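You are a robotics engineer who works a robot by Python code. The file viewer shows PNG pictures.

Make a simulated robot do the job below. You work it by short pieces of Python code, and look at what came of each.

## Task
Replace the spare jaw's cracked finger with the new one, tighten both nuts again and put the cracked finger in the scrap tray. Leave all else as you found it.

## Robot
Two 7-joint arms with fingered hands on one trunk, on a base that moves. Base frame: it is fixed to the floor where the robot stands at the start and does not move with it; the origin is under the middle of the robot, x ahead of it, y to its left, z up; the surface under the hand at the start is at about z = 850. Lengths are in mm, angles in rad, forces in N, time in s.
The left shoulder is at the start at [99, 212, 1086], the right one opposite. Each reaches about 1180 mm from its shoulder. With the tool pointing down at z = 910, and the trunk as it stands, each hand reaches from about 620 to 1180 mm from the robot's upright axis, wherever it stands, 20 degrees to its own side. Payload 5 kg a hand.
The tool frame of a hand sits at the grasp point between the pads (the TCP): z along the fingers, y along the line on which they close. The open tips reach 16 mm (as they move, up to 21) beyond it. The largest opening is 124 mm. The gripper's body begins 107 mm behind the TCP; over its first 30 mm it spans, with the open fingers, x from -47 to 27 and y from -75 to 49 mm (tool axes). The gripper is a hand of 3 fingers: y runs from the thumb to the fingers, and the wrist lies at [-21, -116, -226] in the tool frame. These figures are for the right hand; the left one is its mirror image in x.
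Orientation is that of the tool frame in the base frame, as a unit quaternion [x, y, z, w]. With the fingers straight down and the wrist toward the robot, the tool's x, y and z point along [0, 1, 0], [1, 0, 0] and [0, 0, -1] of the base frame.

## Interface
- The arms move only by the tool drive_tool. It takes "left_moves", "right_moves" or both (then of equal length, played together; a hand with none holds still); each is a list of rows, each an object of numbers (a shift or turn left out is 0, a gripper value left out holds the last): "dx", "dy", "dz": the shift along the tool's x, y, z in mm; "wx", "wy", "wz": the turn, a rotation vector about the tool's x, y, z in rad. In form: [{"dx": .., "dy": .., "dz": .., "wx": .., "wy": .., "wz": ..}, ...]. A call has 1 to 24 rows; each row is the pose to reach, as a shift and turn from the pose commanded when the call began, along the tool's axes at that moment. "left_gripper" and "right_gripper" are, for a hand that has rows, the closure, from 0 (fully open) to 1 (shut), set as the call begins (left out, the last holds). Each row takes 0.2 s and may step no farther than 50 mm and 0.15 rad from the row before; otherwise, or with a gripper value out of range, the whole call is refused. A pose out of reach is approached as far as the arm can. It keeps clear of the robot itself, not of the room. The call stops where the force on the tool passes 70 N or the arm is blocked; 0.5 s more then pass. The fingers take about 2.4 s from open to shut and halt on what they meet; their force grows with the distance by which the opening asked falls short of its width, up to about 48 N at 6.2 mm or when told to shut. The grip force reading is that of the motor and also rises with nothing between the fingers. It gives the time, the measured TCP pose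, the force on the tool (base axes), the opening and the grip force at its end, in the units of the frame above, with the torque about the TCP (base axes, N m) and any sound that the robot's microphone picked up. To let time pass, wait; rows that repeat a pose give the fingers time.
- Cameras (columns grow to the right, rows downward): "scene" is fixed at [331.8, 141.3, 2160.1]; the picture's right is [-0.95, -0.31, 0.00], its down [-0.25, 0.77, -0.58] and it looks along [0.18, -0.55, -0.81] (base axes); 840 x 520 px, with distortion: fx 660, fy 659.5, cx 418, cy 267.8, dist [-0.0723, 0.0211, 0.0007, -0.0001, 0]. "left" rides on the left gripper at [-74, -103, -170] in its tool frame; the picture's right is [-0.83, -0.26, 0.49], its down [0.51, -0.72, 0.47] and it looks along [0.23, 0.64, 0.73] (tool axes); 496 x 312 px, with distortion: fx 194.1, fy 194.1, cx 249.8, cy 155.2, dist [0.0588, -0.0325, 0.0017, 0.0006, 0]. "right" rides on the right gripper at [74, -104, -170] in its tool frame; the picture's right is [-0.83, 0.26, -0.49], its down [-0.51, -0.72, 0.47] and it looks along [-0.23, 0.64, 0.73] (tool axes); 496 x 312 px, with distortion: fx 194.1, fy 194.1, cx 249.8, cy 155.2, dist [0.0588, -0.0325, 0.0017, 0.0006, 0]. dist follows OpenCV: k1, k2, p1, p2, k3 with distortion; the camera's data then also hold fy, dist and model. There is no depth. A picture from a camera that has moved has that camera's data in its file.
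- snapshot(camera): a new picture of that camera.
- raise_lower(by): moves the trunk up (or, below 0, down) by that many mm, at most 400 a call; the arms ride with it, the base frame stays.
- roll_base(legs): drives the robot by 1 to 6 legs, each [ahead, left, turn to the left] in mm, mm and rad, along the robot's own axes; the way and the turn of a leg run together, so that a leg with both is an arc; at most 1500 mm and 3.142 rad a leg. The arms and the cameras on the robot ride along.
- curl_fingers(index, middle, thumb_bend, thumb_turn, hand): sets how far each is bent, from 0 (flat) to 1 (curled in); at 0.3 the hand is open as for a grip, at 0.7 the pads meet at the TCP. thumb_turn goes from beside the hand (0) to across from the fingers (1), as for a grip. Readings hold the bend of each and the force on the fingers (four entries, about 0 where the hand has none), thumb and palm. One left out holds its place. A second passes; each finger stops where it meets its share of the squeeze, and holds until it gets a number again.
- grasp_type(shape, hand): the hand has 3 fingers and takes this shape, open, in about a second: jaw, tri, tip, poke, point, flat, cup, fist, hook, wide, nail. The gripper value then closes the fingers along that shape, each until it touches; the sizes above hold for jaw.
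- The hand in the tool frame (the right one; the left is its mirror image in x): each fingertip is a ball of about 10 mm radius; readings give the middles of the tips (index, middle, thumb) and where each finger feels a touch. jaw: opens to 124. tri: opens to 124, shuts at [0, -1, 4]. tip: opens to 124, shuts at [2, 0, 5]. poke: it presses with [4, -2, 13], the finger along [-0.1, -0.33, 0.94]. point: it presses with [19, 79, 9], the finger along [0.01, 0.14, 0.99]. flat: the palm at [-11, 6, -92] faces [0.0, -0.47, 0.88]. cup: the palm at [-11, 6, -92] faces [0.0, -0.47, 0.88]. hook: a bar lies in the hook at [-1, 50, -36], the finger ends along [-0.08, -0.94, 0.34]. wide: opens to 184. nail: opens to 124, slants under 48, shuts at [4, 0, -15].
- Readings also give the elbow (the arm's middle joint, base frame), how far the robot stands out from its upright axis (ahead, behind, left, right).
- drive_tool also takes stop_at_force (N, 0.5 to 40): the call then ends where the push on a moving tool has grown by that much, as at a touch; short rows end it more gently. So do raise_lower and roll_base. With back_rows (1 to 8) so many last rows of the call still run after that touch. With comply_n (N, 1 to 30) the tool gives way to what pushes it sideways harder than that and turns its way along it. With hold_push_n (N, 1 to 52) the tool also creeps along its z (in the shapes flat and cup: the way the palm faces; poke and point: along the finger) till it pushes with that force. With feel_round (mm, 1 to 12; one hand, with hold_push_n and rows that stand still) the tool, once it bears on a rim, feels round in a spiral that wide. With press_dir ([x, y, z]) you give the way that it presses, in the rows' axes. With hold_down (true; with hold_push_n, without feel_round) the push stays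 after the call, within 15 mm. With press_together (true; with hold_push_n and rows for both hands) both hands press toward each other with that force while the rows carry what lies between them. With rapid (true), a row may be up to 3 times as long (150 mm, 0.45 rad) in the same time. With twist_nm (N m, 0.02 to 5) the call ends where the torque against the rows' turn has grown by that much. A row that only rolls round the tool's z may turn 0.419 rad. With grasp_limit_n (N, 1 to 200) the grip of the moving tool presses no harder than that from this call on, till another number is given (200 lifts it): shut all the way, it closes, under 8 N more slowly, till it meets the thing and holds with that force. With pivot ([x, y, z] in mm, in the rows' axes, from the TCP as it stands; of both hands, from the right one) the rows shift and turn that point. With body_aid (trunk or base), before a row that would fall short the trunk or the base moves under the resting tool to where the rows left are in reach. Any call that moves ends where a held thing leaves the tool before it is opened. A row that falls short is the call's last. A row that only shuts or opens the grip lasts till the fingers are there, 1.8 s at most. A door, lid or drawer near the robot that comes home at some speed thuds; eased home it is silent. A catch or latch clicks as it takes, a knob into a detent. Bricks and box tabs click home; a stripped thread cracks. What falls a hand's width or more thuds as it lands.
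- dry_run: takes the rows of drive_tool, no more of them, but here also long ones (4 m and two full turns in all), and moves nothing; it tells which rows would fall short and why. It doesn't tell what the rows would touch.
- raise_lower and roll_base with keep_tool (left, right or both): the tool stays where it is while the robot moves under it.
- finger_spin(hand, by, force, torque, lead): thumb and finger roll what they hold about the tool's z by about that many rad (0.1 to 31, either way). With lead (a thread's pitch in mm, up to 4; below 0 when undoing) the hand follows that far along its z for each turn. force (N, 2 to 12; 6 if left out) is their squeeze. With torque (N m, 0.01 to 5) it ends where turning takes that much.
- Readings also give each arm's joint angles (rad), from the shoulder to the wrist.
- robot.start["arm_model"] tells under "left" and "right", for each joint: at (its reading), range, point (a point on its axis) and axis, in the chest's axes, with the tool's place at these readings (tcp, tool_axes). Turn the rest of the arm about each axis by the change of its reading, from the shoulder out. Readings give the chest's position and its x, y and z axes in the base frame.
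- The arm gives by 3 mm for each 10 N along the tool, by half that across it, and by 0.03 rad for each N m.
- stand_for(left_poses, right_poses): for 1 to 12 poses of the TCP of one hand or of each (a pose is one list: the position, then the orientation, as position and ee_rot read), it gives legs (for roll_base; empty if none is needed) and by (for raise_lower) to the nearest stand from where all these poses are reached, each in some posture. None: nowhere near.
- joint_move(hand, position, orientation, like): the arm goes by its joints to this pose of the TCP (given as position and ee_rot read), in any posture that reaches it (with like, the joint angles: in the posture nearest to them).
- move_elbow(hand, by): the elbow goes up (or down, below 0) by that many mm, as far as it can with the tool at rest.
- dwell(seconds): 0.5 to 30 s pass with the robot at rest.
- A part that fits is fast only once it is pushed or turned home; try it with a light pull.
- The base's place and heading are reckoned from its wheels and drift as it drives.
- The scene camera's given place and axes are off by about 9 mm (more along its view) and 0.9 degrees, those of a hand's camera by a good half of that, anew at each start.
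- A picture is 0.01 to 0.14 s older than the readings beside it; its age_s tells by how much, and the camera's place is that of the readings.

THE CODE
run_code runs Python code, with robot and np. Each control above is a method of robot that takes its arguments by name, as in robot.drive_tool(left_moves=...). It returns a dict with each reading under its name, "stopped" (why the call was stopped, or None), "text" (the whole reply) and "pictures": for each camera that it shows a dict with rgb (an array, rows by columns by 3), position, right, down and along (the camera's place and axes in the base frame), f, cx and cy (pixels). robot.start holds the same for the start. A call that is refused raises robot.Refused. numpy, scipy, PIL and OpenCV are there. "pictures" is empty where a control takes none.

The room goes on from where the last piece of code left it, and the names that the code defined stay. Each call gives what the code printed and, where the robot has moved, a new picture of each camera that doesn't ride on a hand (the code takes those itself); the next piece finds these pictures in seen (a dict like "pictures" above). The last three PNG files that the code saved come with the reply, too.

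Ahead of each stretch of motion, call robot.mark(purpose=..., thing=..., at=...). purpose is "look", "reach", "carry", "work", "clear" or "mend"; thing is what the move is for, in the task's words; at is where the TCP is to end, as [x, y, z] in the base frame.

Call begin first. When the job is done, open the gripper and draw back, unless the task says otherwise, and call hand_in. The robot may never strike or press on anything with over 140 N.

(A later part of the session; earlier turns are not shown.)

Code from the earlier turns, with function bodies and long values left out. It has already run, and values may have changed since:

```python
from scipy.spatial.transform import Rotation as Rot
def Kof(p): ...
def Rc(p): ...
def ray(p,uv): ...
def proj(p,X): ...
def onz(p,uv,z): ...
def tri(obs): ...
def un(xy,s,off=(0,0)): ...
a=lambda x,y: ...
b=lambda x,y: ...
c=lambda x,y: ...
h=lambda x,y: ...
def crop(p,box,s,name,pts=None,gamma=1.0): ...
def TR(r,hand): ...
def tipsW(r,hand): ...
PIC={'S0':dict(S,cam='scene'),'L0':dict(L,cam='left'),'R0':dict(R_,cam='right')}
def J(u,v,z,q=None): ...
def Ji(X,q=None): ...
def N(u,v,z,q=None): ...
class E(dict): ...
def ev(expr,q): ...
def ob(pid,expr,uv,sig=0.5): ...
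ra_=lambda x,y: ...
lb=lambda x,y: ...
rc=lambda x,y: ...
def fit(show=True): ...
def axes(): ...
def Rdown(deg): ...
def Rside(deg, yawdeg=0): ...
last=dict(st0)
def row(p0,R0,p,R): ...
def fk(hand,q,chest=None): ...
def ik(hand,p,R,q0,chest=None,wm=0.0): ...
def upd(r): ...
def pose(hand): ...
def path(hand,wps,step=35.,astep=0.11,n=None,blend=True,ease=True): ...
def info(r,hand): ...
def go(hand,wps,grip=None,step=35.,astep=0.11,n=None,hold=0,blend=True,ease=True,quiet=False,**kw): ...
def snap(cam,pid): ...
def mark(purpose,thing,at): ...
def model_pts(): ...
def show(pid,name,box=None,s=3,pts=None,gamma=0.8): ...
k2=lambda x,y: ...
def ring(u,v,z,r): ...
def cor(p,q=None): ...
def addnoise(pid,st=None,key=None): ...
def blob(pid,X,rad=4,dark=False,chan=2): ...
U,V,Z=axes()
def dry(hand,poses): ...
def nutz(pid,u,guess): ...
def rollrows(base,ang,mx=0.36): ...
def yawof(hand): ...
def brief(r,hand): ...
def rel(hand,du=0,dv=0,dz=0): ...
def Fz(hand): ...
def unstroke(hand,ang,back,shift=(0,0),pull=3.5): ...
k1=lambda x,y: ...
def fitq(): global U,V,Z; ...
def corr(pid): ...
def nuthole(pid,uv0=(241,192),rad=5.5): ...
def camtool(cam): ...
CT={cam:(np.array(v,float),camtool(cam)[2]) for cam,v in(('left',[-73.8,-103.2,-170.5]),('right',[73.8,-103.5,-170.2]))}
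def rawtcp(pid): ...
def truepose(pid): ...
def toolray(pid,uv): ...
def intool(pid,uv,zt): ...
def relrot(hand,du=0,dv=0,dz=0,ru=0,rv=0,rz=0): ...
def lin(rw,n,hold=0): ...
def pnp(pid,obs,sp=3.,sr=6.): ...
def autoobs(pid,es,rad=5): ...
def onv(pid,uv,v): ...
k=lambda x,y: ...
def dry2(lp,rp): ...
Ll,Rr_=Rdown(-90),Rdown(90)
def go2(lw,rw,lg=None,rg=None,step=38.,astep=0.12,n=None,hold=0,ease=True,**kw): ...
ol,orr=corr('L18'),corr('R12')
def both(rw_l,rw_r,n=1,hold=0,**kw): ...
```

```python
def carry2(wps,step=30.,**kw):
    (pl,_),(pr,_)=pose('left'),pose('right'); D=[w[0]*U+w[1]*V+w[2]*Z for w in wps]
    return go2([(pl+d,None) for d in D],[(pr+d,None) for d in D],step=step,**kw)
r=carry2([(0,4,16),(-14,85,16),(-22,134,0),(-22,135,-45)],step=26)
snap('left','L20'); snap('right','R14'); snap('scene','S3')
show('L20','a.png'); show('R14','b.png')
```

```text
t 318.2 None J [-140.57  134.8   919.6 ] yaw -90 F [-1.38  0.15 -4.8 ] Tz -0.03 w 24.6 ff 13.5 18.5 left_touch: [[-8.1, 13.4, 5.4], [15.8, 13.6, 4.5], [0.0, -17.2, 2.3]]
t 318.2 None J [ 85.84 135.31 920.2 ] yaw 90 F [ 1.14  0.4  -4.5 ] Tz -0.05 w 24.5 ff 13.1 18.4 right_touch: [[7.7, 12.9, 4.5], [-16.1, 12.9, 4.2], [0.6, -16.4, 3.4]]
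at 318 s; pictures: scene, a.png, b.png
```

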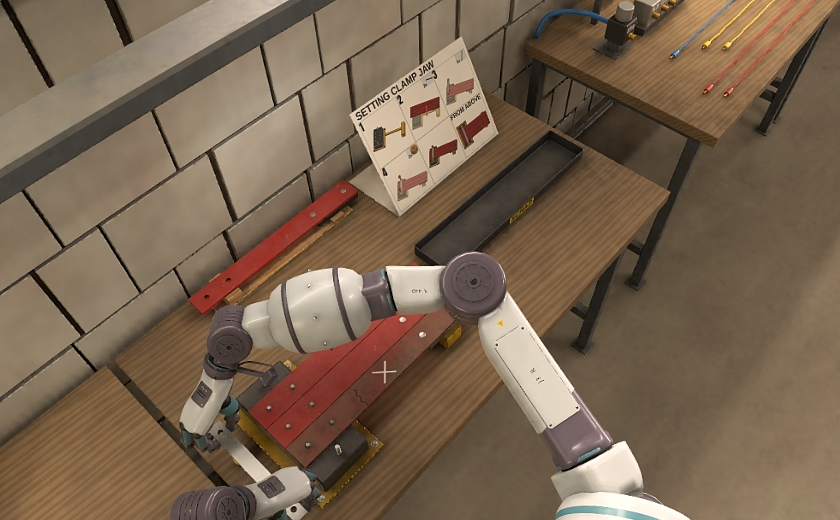

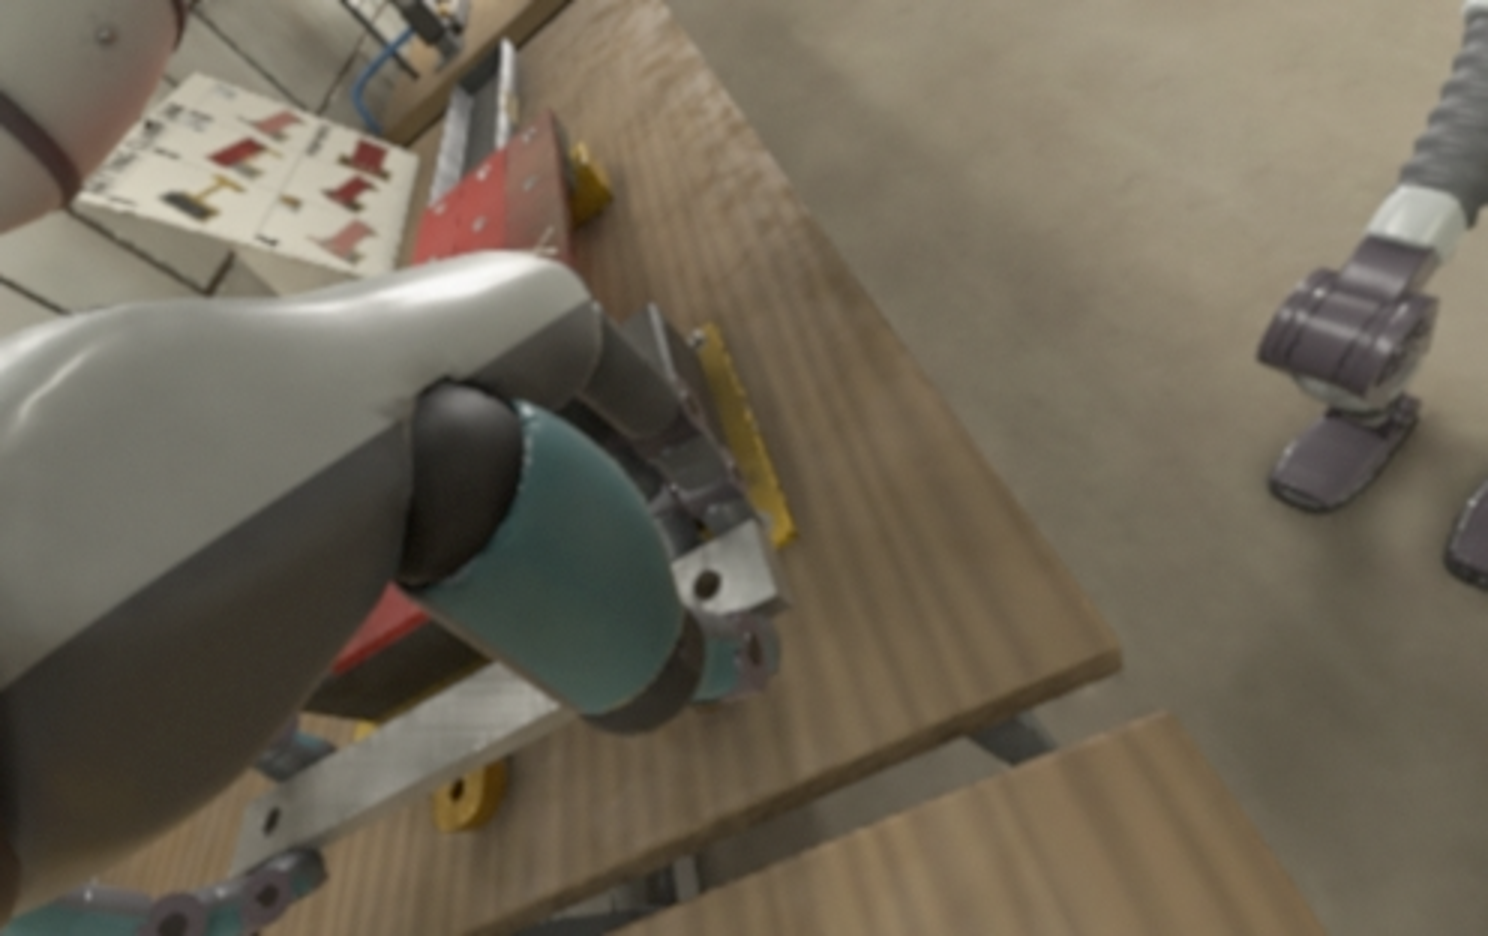

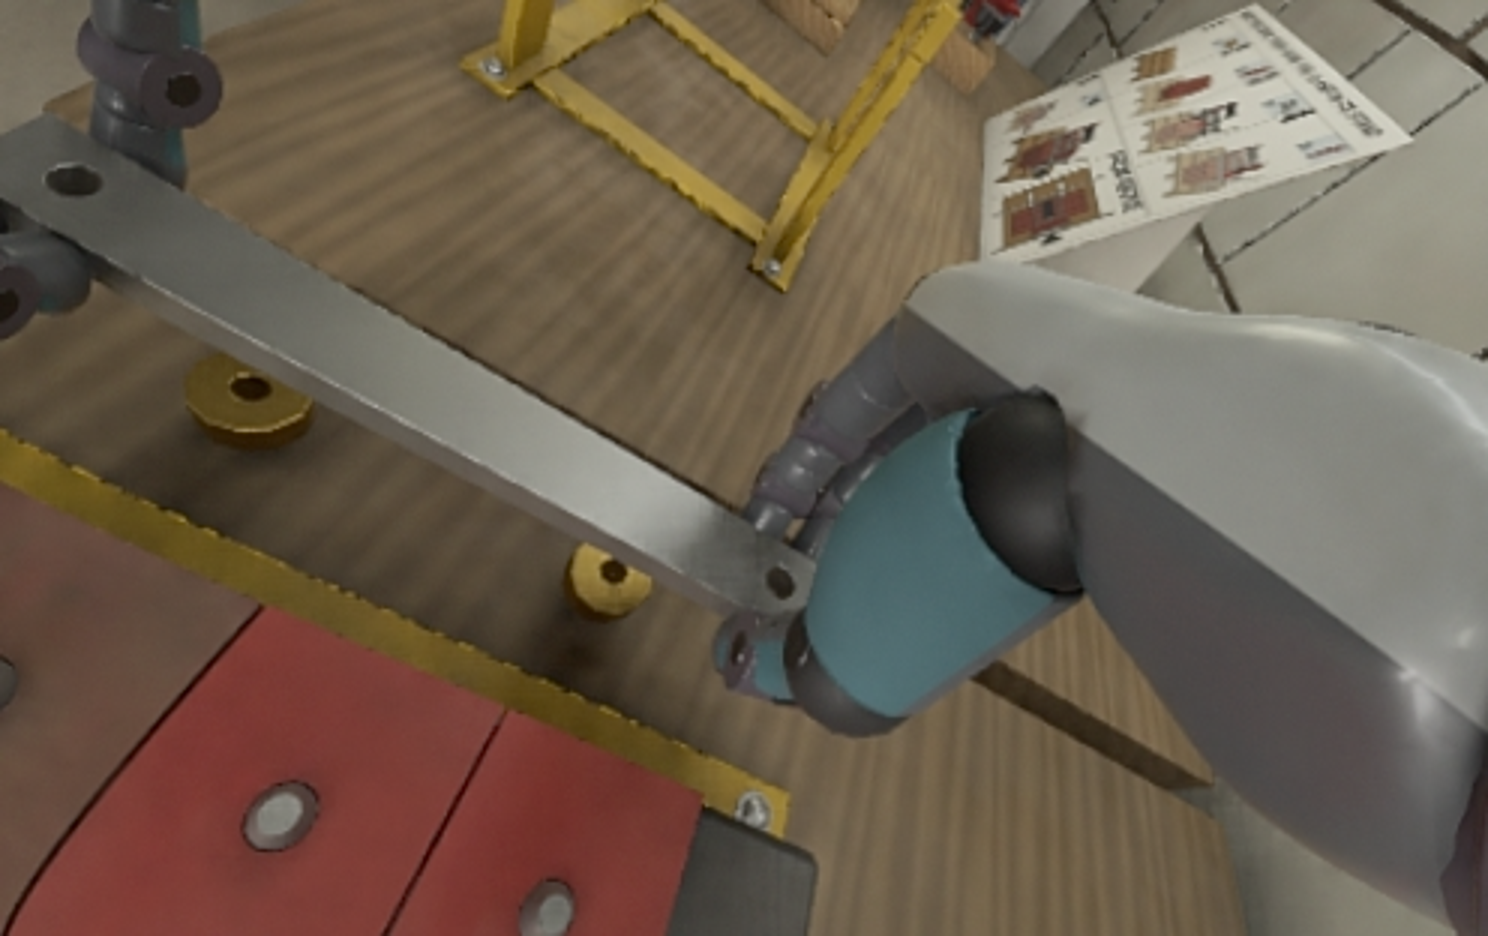

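```python
r=both(rel('left',0.7,-2.3,-30),rel('right',1.3,-0.7,-30),3)
r=both(rel('left',0,0,-14),rel('right',0,0,-14),6,stop_at_force=4)
snap('left','L21'); snap('right','R15')
show('L21','a.png'); show('R15','b.png')
```

```text
t 319.3 None J [-139.54  131.54  889.  ] yaw -90 F [ 1.49 -0.87 -4.3 ] Tz 0.05 w 24.6 ff 13.8 18.8 left_touch: [[-8.3, 13.0, 4.9], [16.8, 13.6, 3.7], [-0.1, -16.6, 3.0]]
t 319.3 None J [ 88.94 135.5  888.3 ] yaw 90 F [-1.85 -0.28 -4.4 ] Tz -0.02 w 24.2 ff 12.3 18.4 right_touch: [[7.8, 13.0, 5.7], [-15.8, 12.7, 3.4], [-0.3, -17.1, 3.2]]
t 320.9 stopped in row 6 (right hand): the force on the tool changed by as much as was asked; the commanded pose now lies on the row's line, as far along as the tool got J [-138.7   131.14  881.2 ] yaw -90 F [ 1.42 -0.24 -5.  ] Tz 0.06 w 24.6 ff 13.9 19.1 left_touch: [[-7.7, 13.3, 6.0], [16.1, 12.9, 3.7], [1.3, -16.9, 2.5]]
t 320.9 stopped in row 6 (right hand): the force on the tool changed by as much as was asked; the commanded pose now lies on the row's line, as far along as the tool got J [ 88.65 134.93 880.4 ] yaw 90 F [-2.52 -0.25 -4.1 ] Tz -0.02 w 24.2 ff 12.5 18.7 right_touch: [[8.7, 13.2, 4.8], [-15.5, 13.3, 4.2], [0.2, -17.4, 3.3]]
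at 321 s; pictures: scene, a.png, b.png
```

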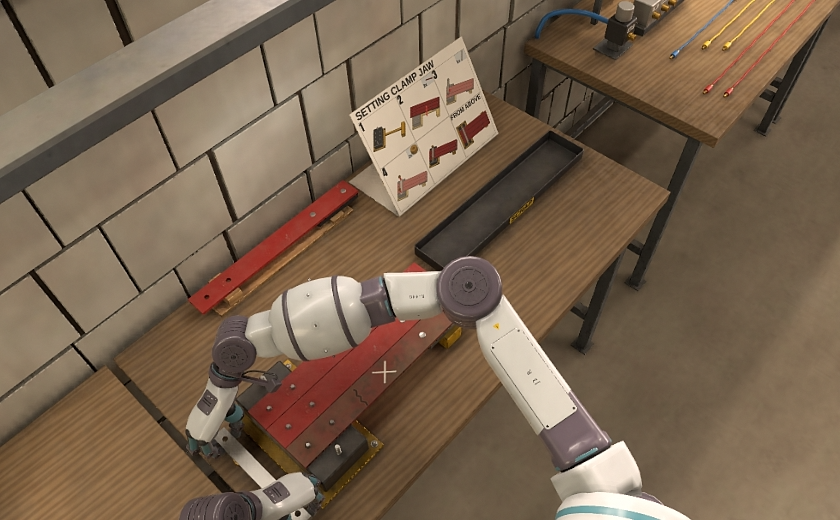

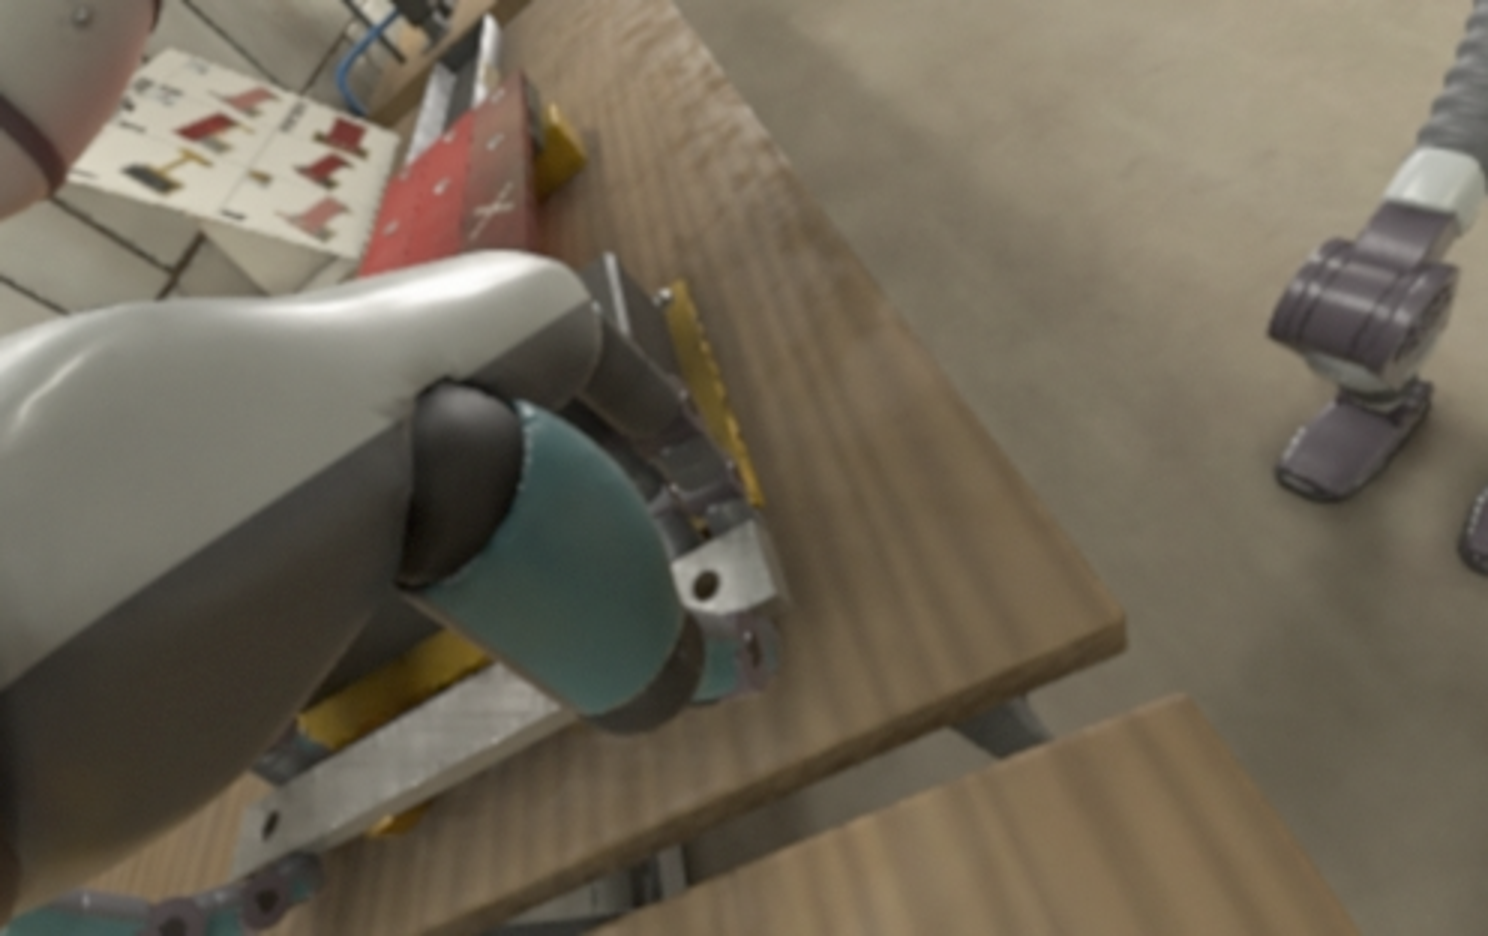

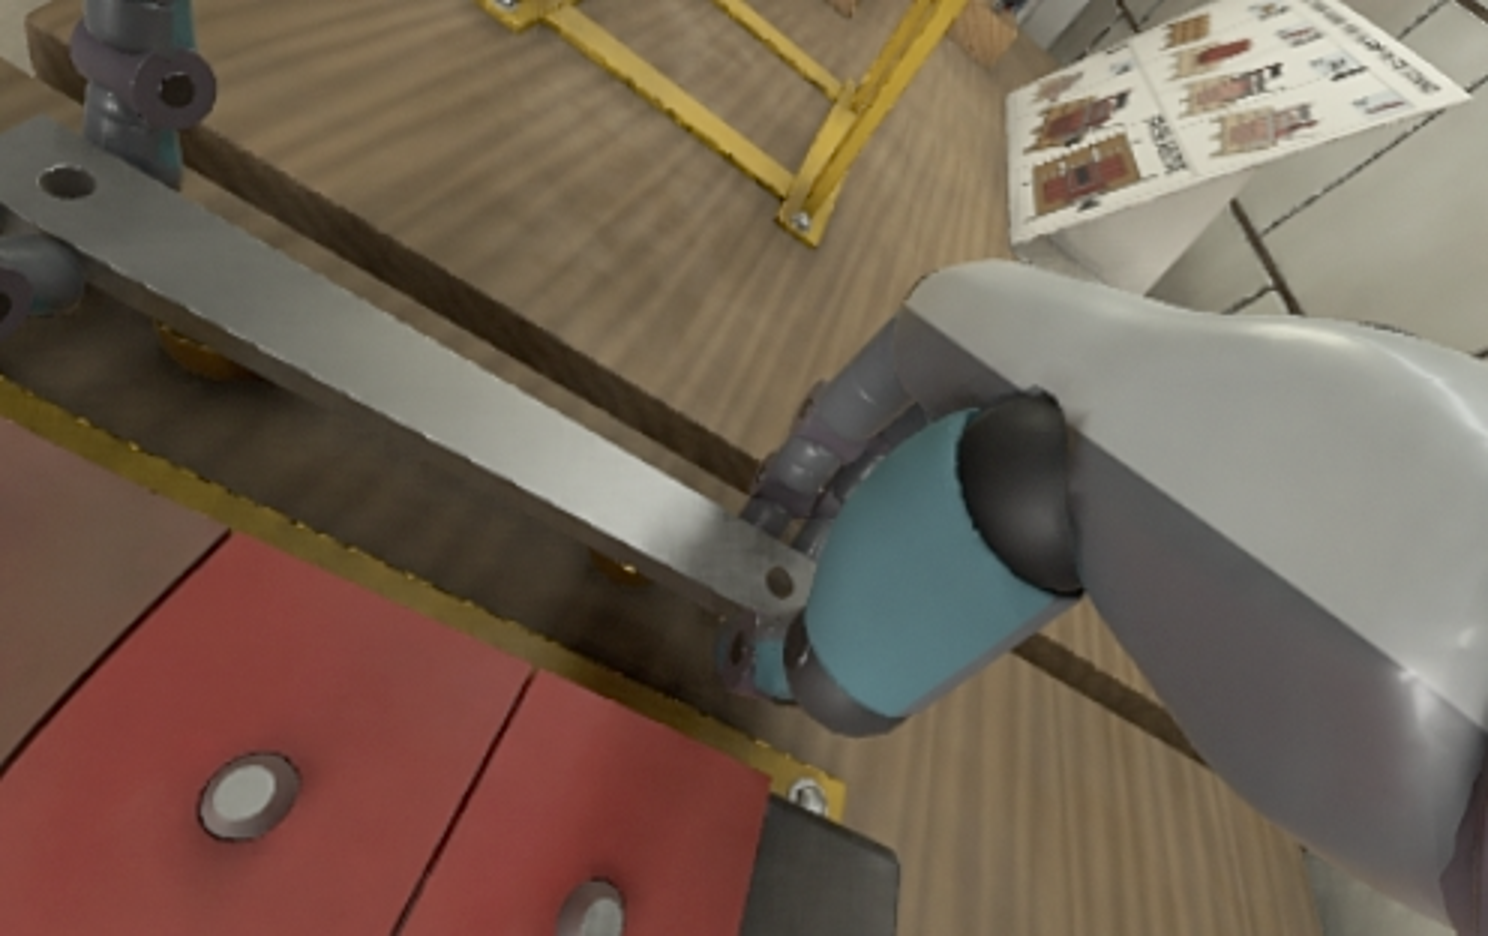

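```python
r=both(rel('left',0.2,0,-2),rel('right',-0.3,0,-2),1)
barL1,barR1=pose('left'),pose('right')
mark('clear','clamp bar',J(88,134,970))
rowsL=[dict(dz=0),dict(dz=0),dict(dz=-12),dict(dz=-40),dict(dz=-70),dict(dz=-90)]
r=upd(robot.drive_tool(left_moves=rowsL[:1],right_moves=rowsL[:1],left_gripper=0.665,right_gripper=0.665)); brief(r,'left'); brief(r,'right')
r=upd(robot.drive_tool(left_moves=rowsL[2:],right_moves=rowsL[2:])); brief(r,'left'); brief(r,'right')
snap('left','L22'); snap('right','R16'); snap('scene','S4')
show('R16','b.png')
tw=tipsW(PIC['S2']['st'],'right'); pr,Rr0=TR(PIC['S2']['st'],'right')
grid=np.array([pr+Rr0@np.array([0,y,z]) for y in range(-80,81,20) for z in range(-120,21,20)])
show('S2','a.png',(200,300,310,410),11,np.r_[tw],gamma=.6)
```

```text
t 321.6 None J [-138.69  131.59  880.9 ] yaw -90 F [ 2.7   1.32 -1.3 ] Tz 0.05 w 24.2 ff 14.0 19.9 left_touch: [[-8.0, 12.6, 4.8], [15.4, 12.8, 4.6], [0.8, -17.1, 2.4]]
t 321.6 None J [ 88.55 134.67 880.2 ] yaw 90 F [ 0.05  0.13 -0.1 ] Tz -0.01 w 24.2 ff 12.9 18.5 right_touch: [[7.8, 14.1, 4.4], [-15.8, 12.8, 3.8], [0.8, -17.3, 3.2]]
t 323.4 None J [-140.5  134.4  878.6] yaw -90 F [0.07 5.95 1.2 ] Tz 0.09 w 42.9 ff 0.1 0.0 left_touch: [-, [14.7, 68.9, -30.6], -]
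t 323.4 None J [ 88.57 135.11 878.4 ] yaw 90 F [-0.72  0.88  0.2 ] Tz 0.0 w 42.3 ff 0.0 0.1
t 324.8 None J [-139.88  132.04  969.7 ] yaw -90 F [-0.55 -0.25 -0.1 ] Tz 0.04 w 43.6 ff 0.0 0.1
t 324.8 None J [ 88.31 134.45 969.4 ] yaw 90 F [-0.5  -0.11  0.4 ] Tz 0.0 w 42.3 ff 0.1 0.0
at 325 s; pictures: scene, b.png, a.png
```

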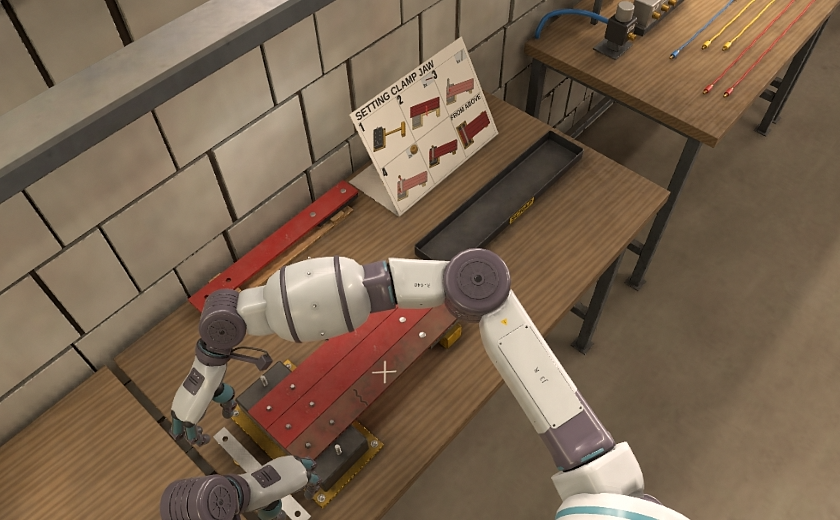

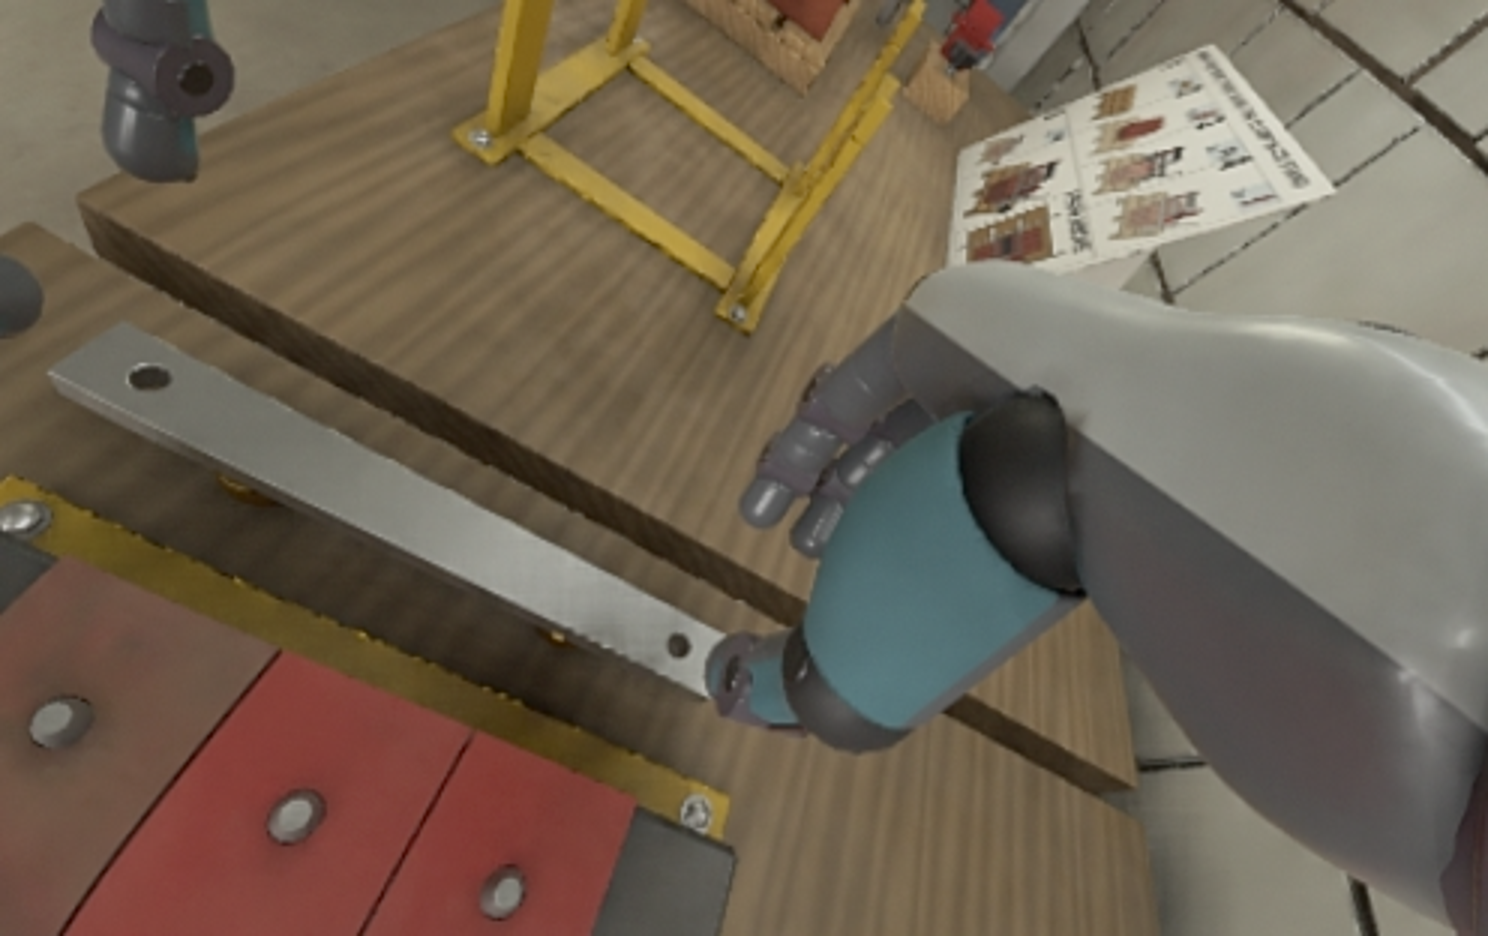

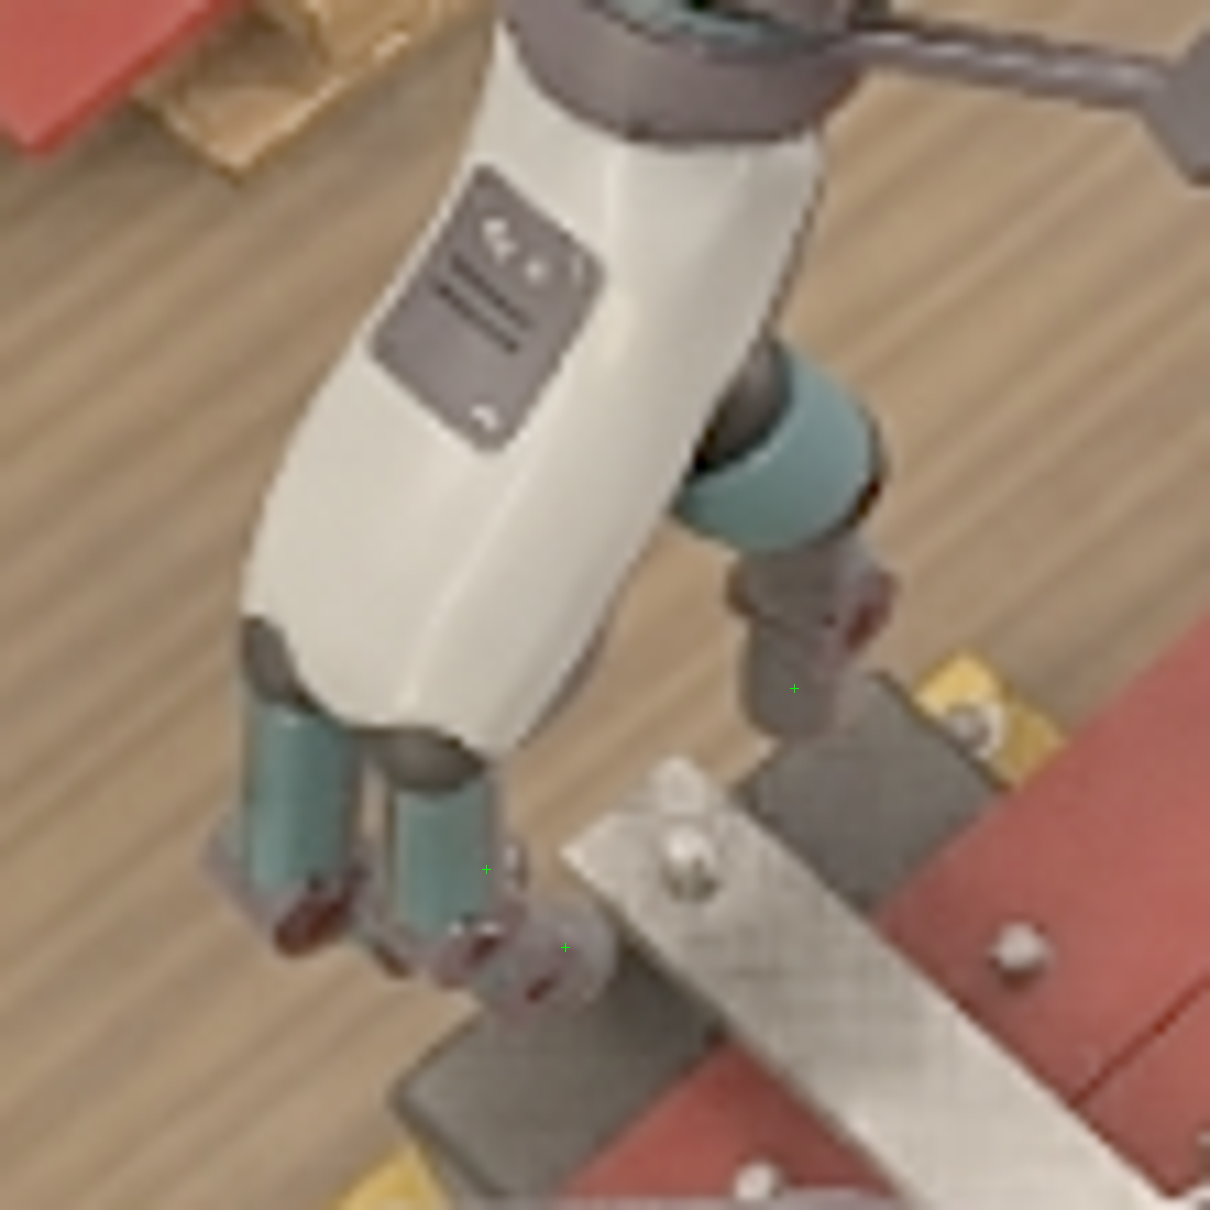

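```python
def wristpts(hand,q):
    p,R,pts=fk(hand,q); cam=p+R@CT[hand][0]; return p,R,pts[3],pts[5],cam
seqs=[('jaw',J(-59,-195,913),35),('pre',J(-150,-195,1040),35),('jawup',J(-59,-195,990),35),('mid',J(0,-500,1000),35),('tray',J(95,-790,940),35),('tray',J(95,-790,880),62),('rackpre',J(300,-285,920),35),('rack',J(395,-285,893),35)]
for q0 in(np.array([0.5,1.9,0.1,2.3,-1.7,1.2,1.3]),np.array([0.2,1.4,0.6,2.3,-1.7,1.6,1.3]),np.array([1.85,1.51,-1.11,2.39,-1.97,1.53,1.29])):
    q=q0
    for nm,p,t in seqs:
        q,e=ik('right',p,Rside(t),q,wm=3); print(nm,q,round(e,1),Ji(fk('right',q)[2][3]))
    print()
print(last['right_joint angles'],last['chest position'])
```

```text
jaw [ 0.47  1.97  0.2   2.29 -1.58  1.21  1.28] 0.0 [-372.35 -558.83 1237.04]
pre [ 0.86  2.06  0.17  2.39 -1.26  1.36  1.25] 0.0 [-454.69 -574.98 1287.68]
jawup [ 0.58  2.02  0.25  2.24 -1.42  1.29  1.19] 0.0 [-394.03 -556.57 1266.82]
mid [ 1.38  2.04 -0.68  1.88 -1.35  1.27  0.45] 0.0 [-534.4  -630.97 1219.21]
tray [ 0.96  1.89 -0.62  1.03 -1.05  1.18 -0.31] 0.0 [-437.06 -612.04 1189.61]
tray [-0.35  2.06 -0.28  0.36 -0.31  1.6  -0.64] 0.1 [-257.23 -494.95 1140.3 ]
rackpre [-0.34  2.16  0.78  1.18 -1.32  1.16  0.51] 0.0 [-225.65 -431.85 1190.73]
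rack [-0.69  2.36  1.13  0.63 -1.33  1.23  0.24] 0.1 [-161.69 -328.71 1120.06]

jaw [ 0.47  1.96  0.21  2.29 -1.58  1.23  1.28] 0.0 [-371.28 -560.73 1231.64]
pre [ 0.86  2.06  0.17  2.39 -1.26  1.36  1.25] 0.0 [-454.66 -574.99 1287.63]
jawup [ 0.58  2.02  0.25  2.24 -1.42  1.29  1.19] 0.0 [-394.03 -556.57 1266.82]
mid [ 1.38  2.04 -0.68  1.88 -1.35  1.27  0.45] 0.0 [-534.4  -630.97 1219.21]
tray [ 0.96  1.89 -0.62  1.03 -1.05  1.18 -0.31] 0.0 [-437.06 -612.04 1189.61]
tray [-0.35  2.06 -0.28  0.36 -0.31  1.6  -0.64] 0.1 [-257.23 -494.95 1140.3 ]
rackpre [-0.34  2.16  0.78  1.18 -1.32  1.16  0.51] 0.0 [-225.65 -431.85 1190.73]
rack [-0.69  2.36  1.13  0.63 -1.33  1.23  0.24] 0.1 [-161.69 -328.71 1120.06]

jaw [ 2.22  1.45 -1.35  2.29 -1.73  1.63  1.24] 0.0 [-338.71 -579.39 1061.83]
pre [ 2.49  1.43 -1.23  2.39 -1.42  1.89  1.37] 0.1 [-336.7  -576.23 1092.15]
jawup [ 2.39  1.41 -1.34  2.24 -1.61  1.76  1.22] 0.0 [-325.88 -569.19 1080.65]
mid [ 1.43  2.01 -0.7   1.88 -1.37  1.3   0.46] 0.0 [-532.3  -635.52 1205.24]
tray [ 0.96  1.89 -0.62  1.03 -1.06  1.18 -0.31] 0.0 [-437.27 -612.45 1188.6 ]
tray [-0.35  2.06 -0.28  0.36 -0.31  1.6  -0.64] 0.1 [-257.24 -494.95 1140.3 ]
rackpre [-0.34  2.16  0.78  1.18 -1.32  1.16  0.51] 0.0 [-225.65 -431.85 1190.73]
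rack [-0.69  2.36  1.13  0.63 -1.33  1.23  0.24] 0.1 [-161.69 -328.71 1120.06]

[-0.456, 2.407, 1.105, 1.335, 2.37, -1.012, -0.775] [90.7, -0.5, 1066.9]
at 325 s; pictures: none, as the robot has not moved
```

```python
qc=np.array(last['right_joint angles'])
qpre,e=ik('right',J(-165,-195,1020),Rside(35),np.array([0.86,2.06,0.17,2.39,-1.26,1.36,1.25]),wm=3); print(qpre,e)
qs,e=ik('right',J(-20,-160,1060),Rdown(70),qc,wm=3); print(qs,e)
for qa in(qc,qs):
    for t in np.linspace(0,1,9):
        p,R,el,wr,cam=wristpts('right',qa+(qpre-qa)*t); print(round(t,2),Ji(p),'wrist',Ji(wr),'cam',Ji(cam))
    print()
```

```text
[ 0.89  2.05  0.13  2.45 -1.29  1.35  1.29] 0.06793227290430064
[-0.11  1.77  1.16  1.81  2.03 -1.29 -0.35] 0.00322327148064405
0.0 [ 88.57 134.63 967.94] wrist [ 110.68   18.12 1193.11] cam [  15.29   30.71 1138.12]
0.12 [ 166.24  102.24 1026.27] wrist [  67.22   -3.23 1235.63] cam [   9.09   22.45 1144.85]
0.25 [ 192.44   95.63 1124.77] wrist [  21.27  -29.63 1265.39] cam [   4.12    4.38 1161.34]
0.38 [ 145.54  113.18 1208.73] wrist [ -26.51  -58.75 1283.56] cam [ -18.68  -18.6  1180.6 ]
0.5 [  43.2   128.6  1231.47] wrist [ -75.76  -88.26 1291.32] cam [ -61.45  -51.08 1187.95]
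0.62 [ -70.29  108.56 1183.99] wrist [-126.25 -115.97 1289.89] cam [-111.18  -99.89 1181.34]
0.75 [-150.32   36.21 1099.18] wrist [-177.77 -140.1  1280.61] cam [-155.52 -162.38 1174.42]
0.88 [-176.78  -76.16 1030.48] wrist [-230.15 -159.48 1264.93] cam [-195.67 -224.05 1181.82]
1.0 [-164.95 -195.   1020.02] wrist [-283.24 -173.68 1244.32] cam [-244.98 -268.8  1202.44]

0.0 [ -20. -160. 1060.] wrist [ -39.52 -276.15 1285.59] cam [-124.75 -232.02 1230.2 ]
0.12 [  64.63 -131.02 1101.83] wrist [ -67.   -240.26 1290.25] cam [-112.21 -180.5  1208.64]
0.25 [  97.58  -85.43 1186.37] wrist [ -96.87 -211.23 1291.84] cam [-105.68 -144.68 1203.71]
0.38 [  58.52  -18.43 1262.47] wrist [-128.06 -189.24 1290.26] cam [-118.63 -120.15 1204.17]
0.5 [ -34.63   47.27 1278.1 ] wrist [-159.71 -174.22 1285.66] cam [-147.74 -112.06 1194.75]
0.62 [-134.13   74.58 1217.54] wrist [-191.22 -165.83 1278.37] cam [-177.98 -128.84 1174.81]
0.75 [-192.79   36.85 1114.7 ] wrist [-222.3  -163.51 1268.79] cam [-198.83 -170.44 1160.78]
0.88 [-194.79  -63.43 1032.02] wrist [-252.92 -166.45 1257.33] cam [-215.64 -223.55 1170.07]
1.0 [-164.95 -195.   1020.02] wrist [-283.24 -173.68 1244.32] cam [-244.98 -268.8  1202.44]
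at 325 s; pictures: none, as the robot has not moved
```

```python
mark('reach','cracked finger',J(-59,-195,913))
r=go('right',[(J(80,90,1020),Rdown(88)),(J(-25,-200,1060),Rdown(68))],step=45)
qa=np.array(last['right_joint angles'])
qpre,e=ik('right',J(-150,-195,1010),Rside(35),qpre,wm=3); print(qpre,e)
for t in np.linspace(0,1,7):
    p,R,el,wr,cam=wristpts('right',qa+(qpre-qa)*t); print(round(t,2),Ji(p),'wrist',Ji(wr))
r=upd(robot.joint_move(hand='right',position=[float(x) for x in J(-150,-195,1010)],orientation=[float(x) for x in Rot.from_matrix(Rside(35)).as_quat()],like=[float(x) for x in qpre])); info(r,'right')
```

```text
right t 327.3 stop: None J [ -25.95 -200.27 1060.  ] z_J [0.004, 0.002, -1.0] y_J [0.369, 0.929, 0.003]
   F [ 0.05 -0.85  0.4 ] T [0.04 0.01 0.02] w 42.3 g 0.1 bend [0.57, 0.57, 0.56, 1.0] ff [0.1, 0.1, 0.1, 0.0, 0.0, 0.0]
   tips [[9.0, 29.8, 5.3], [-16.5, 29.7, 5.5], [0.8, -31.7, 2.5]] q [0.101, 1.712, 0.956, 1.812, 2.033, -1.314, -0.379] chest [90.5, -0.6, 1066.9]
   >> right joints allow a turn about the tool's z of: [3.491, -2.443]
[ 0.84  2.04  0.13  2.43 -1.33  1.33  1.28] 0.058233704056019034
0.0 [ -25.47 -199.48 1059.14] wrist [ -48.92 -315.91 1284.19]
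0.17 [  84.84 -164.12 1122.02] wrist [ -79.9  -265.48 1287.37]
0.33 [  91.81  -86.74 1235.34] wrist [-115.24 -226.03 1285.15]
0.5 [ -13.15   14.82 1273.78] wrist [-152.88 -197.81 1277.85]
0.67 [-137.62   53.29 1181.12] wrist [-191.36 -180.41 1266.27]
0.83 [-182.44  -30.22 1046.1 ] wrist [-229.87 -172.85 1251.42]
1.0 [-149.96 -195.   1010.02] wrist [-268.25 -173.67 1234.31]
right t 334.2 stop: None J [-159.39 -124.21  981.8 ] z_J [0.755, 0.159, -0.637] y_J [-0.644, -0.005, -0.765]
   F [ 1.28 -2.6  -1.5 ] T [ 0.2  -0.02  0.21] w 42.2 g 0.1 bend [0.57, 0.57, 0.56, 1.0] ff [0.0, 0.1, 0.0, 0.0, 0.0, 0.0]
   tips [[9.0, 29.8, 5.3], [-16.3, 31.2, 5.3], [0.8, -31.7, 2.5]] q [0.469, 1.92, 0.501, 2.414, -1.314, 1.344, 1.286] chest [89.4, 0.7, 1069.2]
at 334 s; pictures: scene
```

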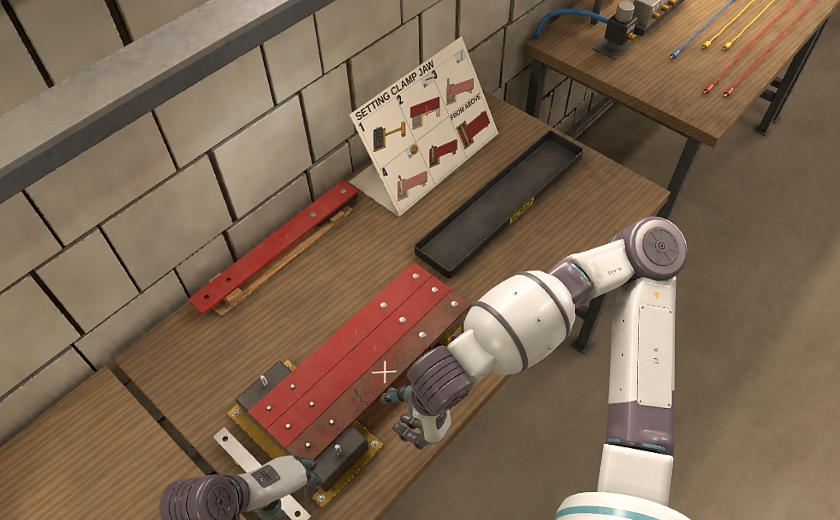

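```python
print(r['text'])
r=robot.snapshot(camera='right'); print(r['text']); print(r.keys())
PIC['R17']=dict(r['pictures']['right'],cam='right',st=dict(last)); t,Rt=rawtcp('R17'); print(Ji(t),Rt.T@U,Rt.T@V)
show('R17','a.png')
```

```text
t: 334.2
left_position: [672.0, -115.9, 969.4]
left_ee_rot: [0.978, -0.21, -0.003, 0.001]
left_ft_force: [0.9, -0.6, -0.7]
left_wrist_torque: [-0.05, 0.03, -0.03]
left_width: 43.5
left_grasp_force: 0.0
left_shape: jaw
left_bend: [0.57, 0.57, 0.56, 1.0]
left_finger forces: [0.1, 0.0, 0.1, 0.0, 0.0, 0.1]
left_fingertips: [[-9.0, 30.9, 4.8], [15.3, 31.7, 5.8], [-0.2, -32.6, 2.6]]
left_joint angles: [2.344, 0.421, -1.44, 1.614, 2.149, -1.285, -0.81]
left_elbow: [553.5, 372.8, 1116.3]
right_position: [548.6, -341.5, 981.8]
right_ee_rot: [-0.521, 0.739, -0.314, 0.288]
right_ft_force: [0.1, -2.9, -1.5]
right_wrist_torque: [0.17, -0.1, 0.21]
right_width: 42.2
right_grasp_force: 0.1
right_shape: jaw
right_bend: [0.57, 0.57, 0.56, 1.0]
right_finger forces: [0.0, 0.1, 0.0, 0.0, 0.0, 0.0]
right_fingertips: [[9.0, 29.8, 5.3], [-16.3, 31.2, 5.3], [0.8, -31.7, 2.5]]
right_joint angles: [0.469, 1.92, 0.501, 2.414, -1.314, 1.344, 1.286]
right_elbow: [170.9, -653.4, 1227.7]
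trunk travel left (down, up): [-246.0, 318.0]
robot x, y, heading: [-1.6, 1.2, -0.008]
stands out: [805.0, 300.0, 455.0, 747.0]
chest position: [89.4, 0.7, 1069.2]
chest axes: [[0.7921, 0.0, -0.6104], [-0.0001, 1.0, -0.0001], [0.6104, 0.0001, 0.7921]]
taken
dict_keys(['stopped', 'text', 'taken', 'pictures'])
[-158.76 -125.37  981.25] [ 0.12 -0.64  0.75] [-0.99 -0.01  0.15]
at 334 s; pictures: a.png
```

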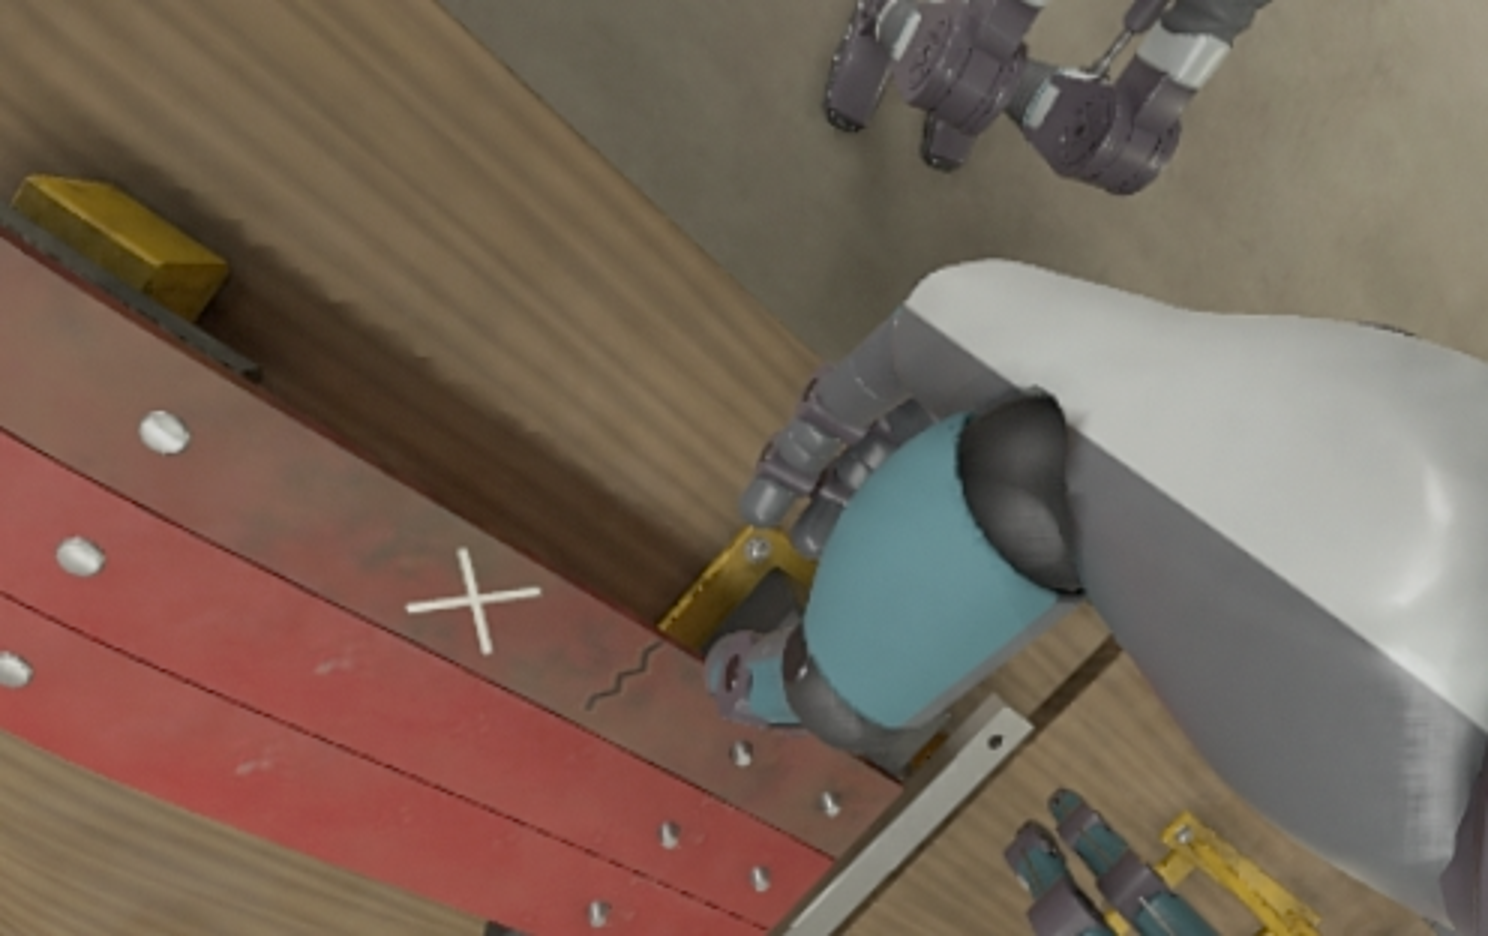

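```python
r=upd(robot.dwell(seconds=0.5)); info(r,'right')
```

```text
right t 334.7 stop: None J [-152.21 -195.76 1012.5 ] z_J [0.821, 0.01, -0.571] y_J [-0.571, 0.004, -0.821]
   F [ 0.01  0.22 -0.4 ] T [-0.03 -0.06  0.  ] w 42.2 g 0.0 bend [0.57, 0.57, 0.56, 1.0] ff [0.1, 0.1, 0.0, 0.1, 0.0, 0.1]
   tips [[9.0, 29.8, 5.3], [-16.3, 31.2, 5.3], [0.8, -31.7, 2.5]] q [0.853, 2.033, 0.115, 2.426, -1.33, 1.325, 1.274] chest [88.3, -0.5, 1069.7]
   >> left_mean force: [0.14, -0.08, -0.24]
   >> right_mean force: [-0.67, -2.9, -1.11]
at 335 s; pictures: scene
```

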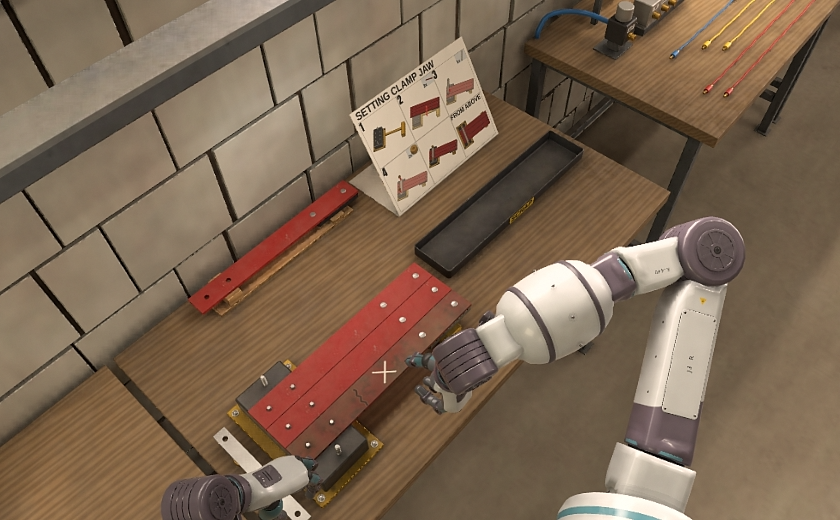

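```python
r=upd(robot.curl_fingers(hand='right',thumb_bend=0.82)); info(r,'right')
snap('right','R18'); snap('scene','S5'); snap('left','L23')
show('R18','a.png',(200,100,340,260),7,tipsW(last,'right')); show('L23','b.png',(200,40,400,190),7,tipsW(last,'right'))
```

```text
right t 335.9 stop: None J [-150.91 -195.72 1010.6 ] z_J [0.818, 0.004, -0.575] y_J [-0.575, 0.002, -0.818]
   F [ 0.03 -0.31 -0.6 ] T [-0.01  0.03  0.01] w 6.1 g 0.2 bend [0.57, 0.57, 0.8, 1.0] ff [0.0, 0.1, 0.1, 0.1, 0.1, 0.0]
   tips [[9.0, 29.8, 5.3], [-16.3, 31.2, 5.3], [7.4, 13.6, -7.8]] q [0.84, 2.04, 0.124, 2.426, -1.33, 1.325, 1.281] chest [89.0, 0.2, 1069.1]
   >> left_mean force: [-0.07, 0.12, 0.02]
   >> right_mean force: [-0.02, -0.32, 0.04]
at 336 s; pictures: scene, a.png, b.png
```

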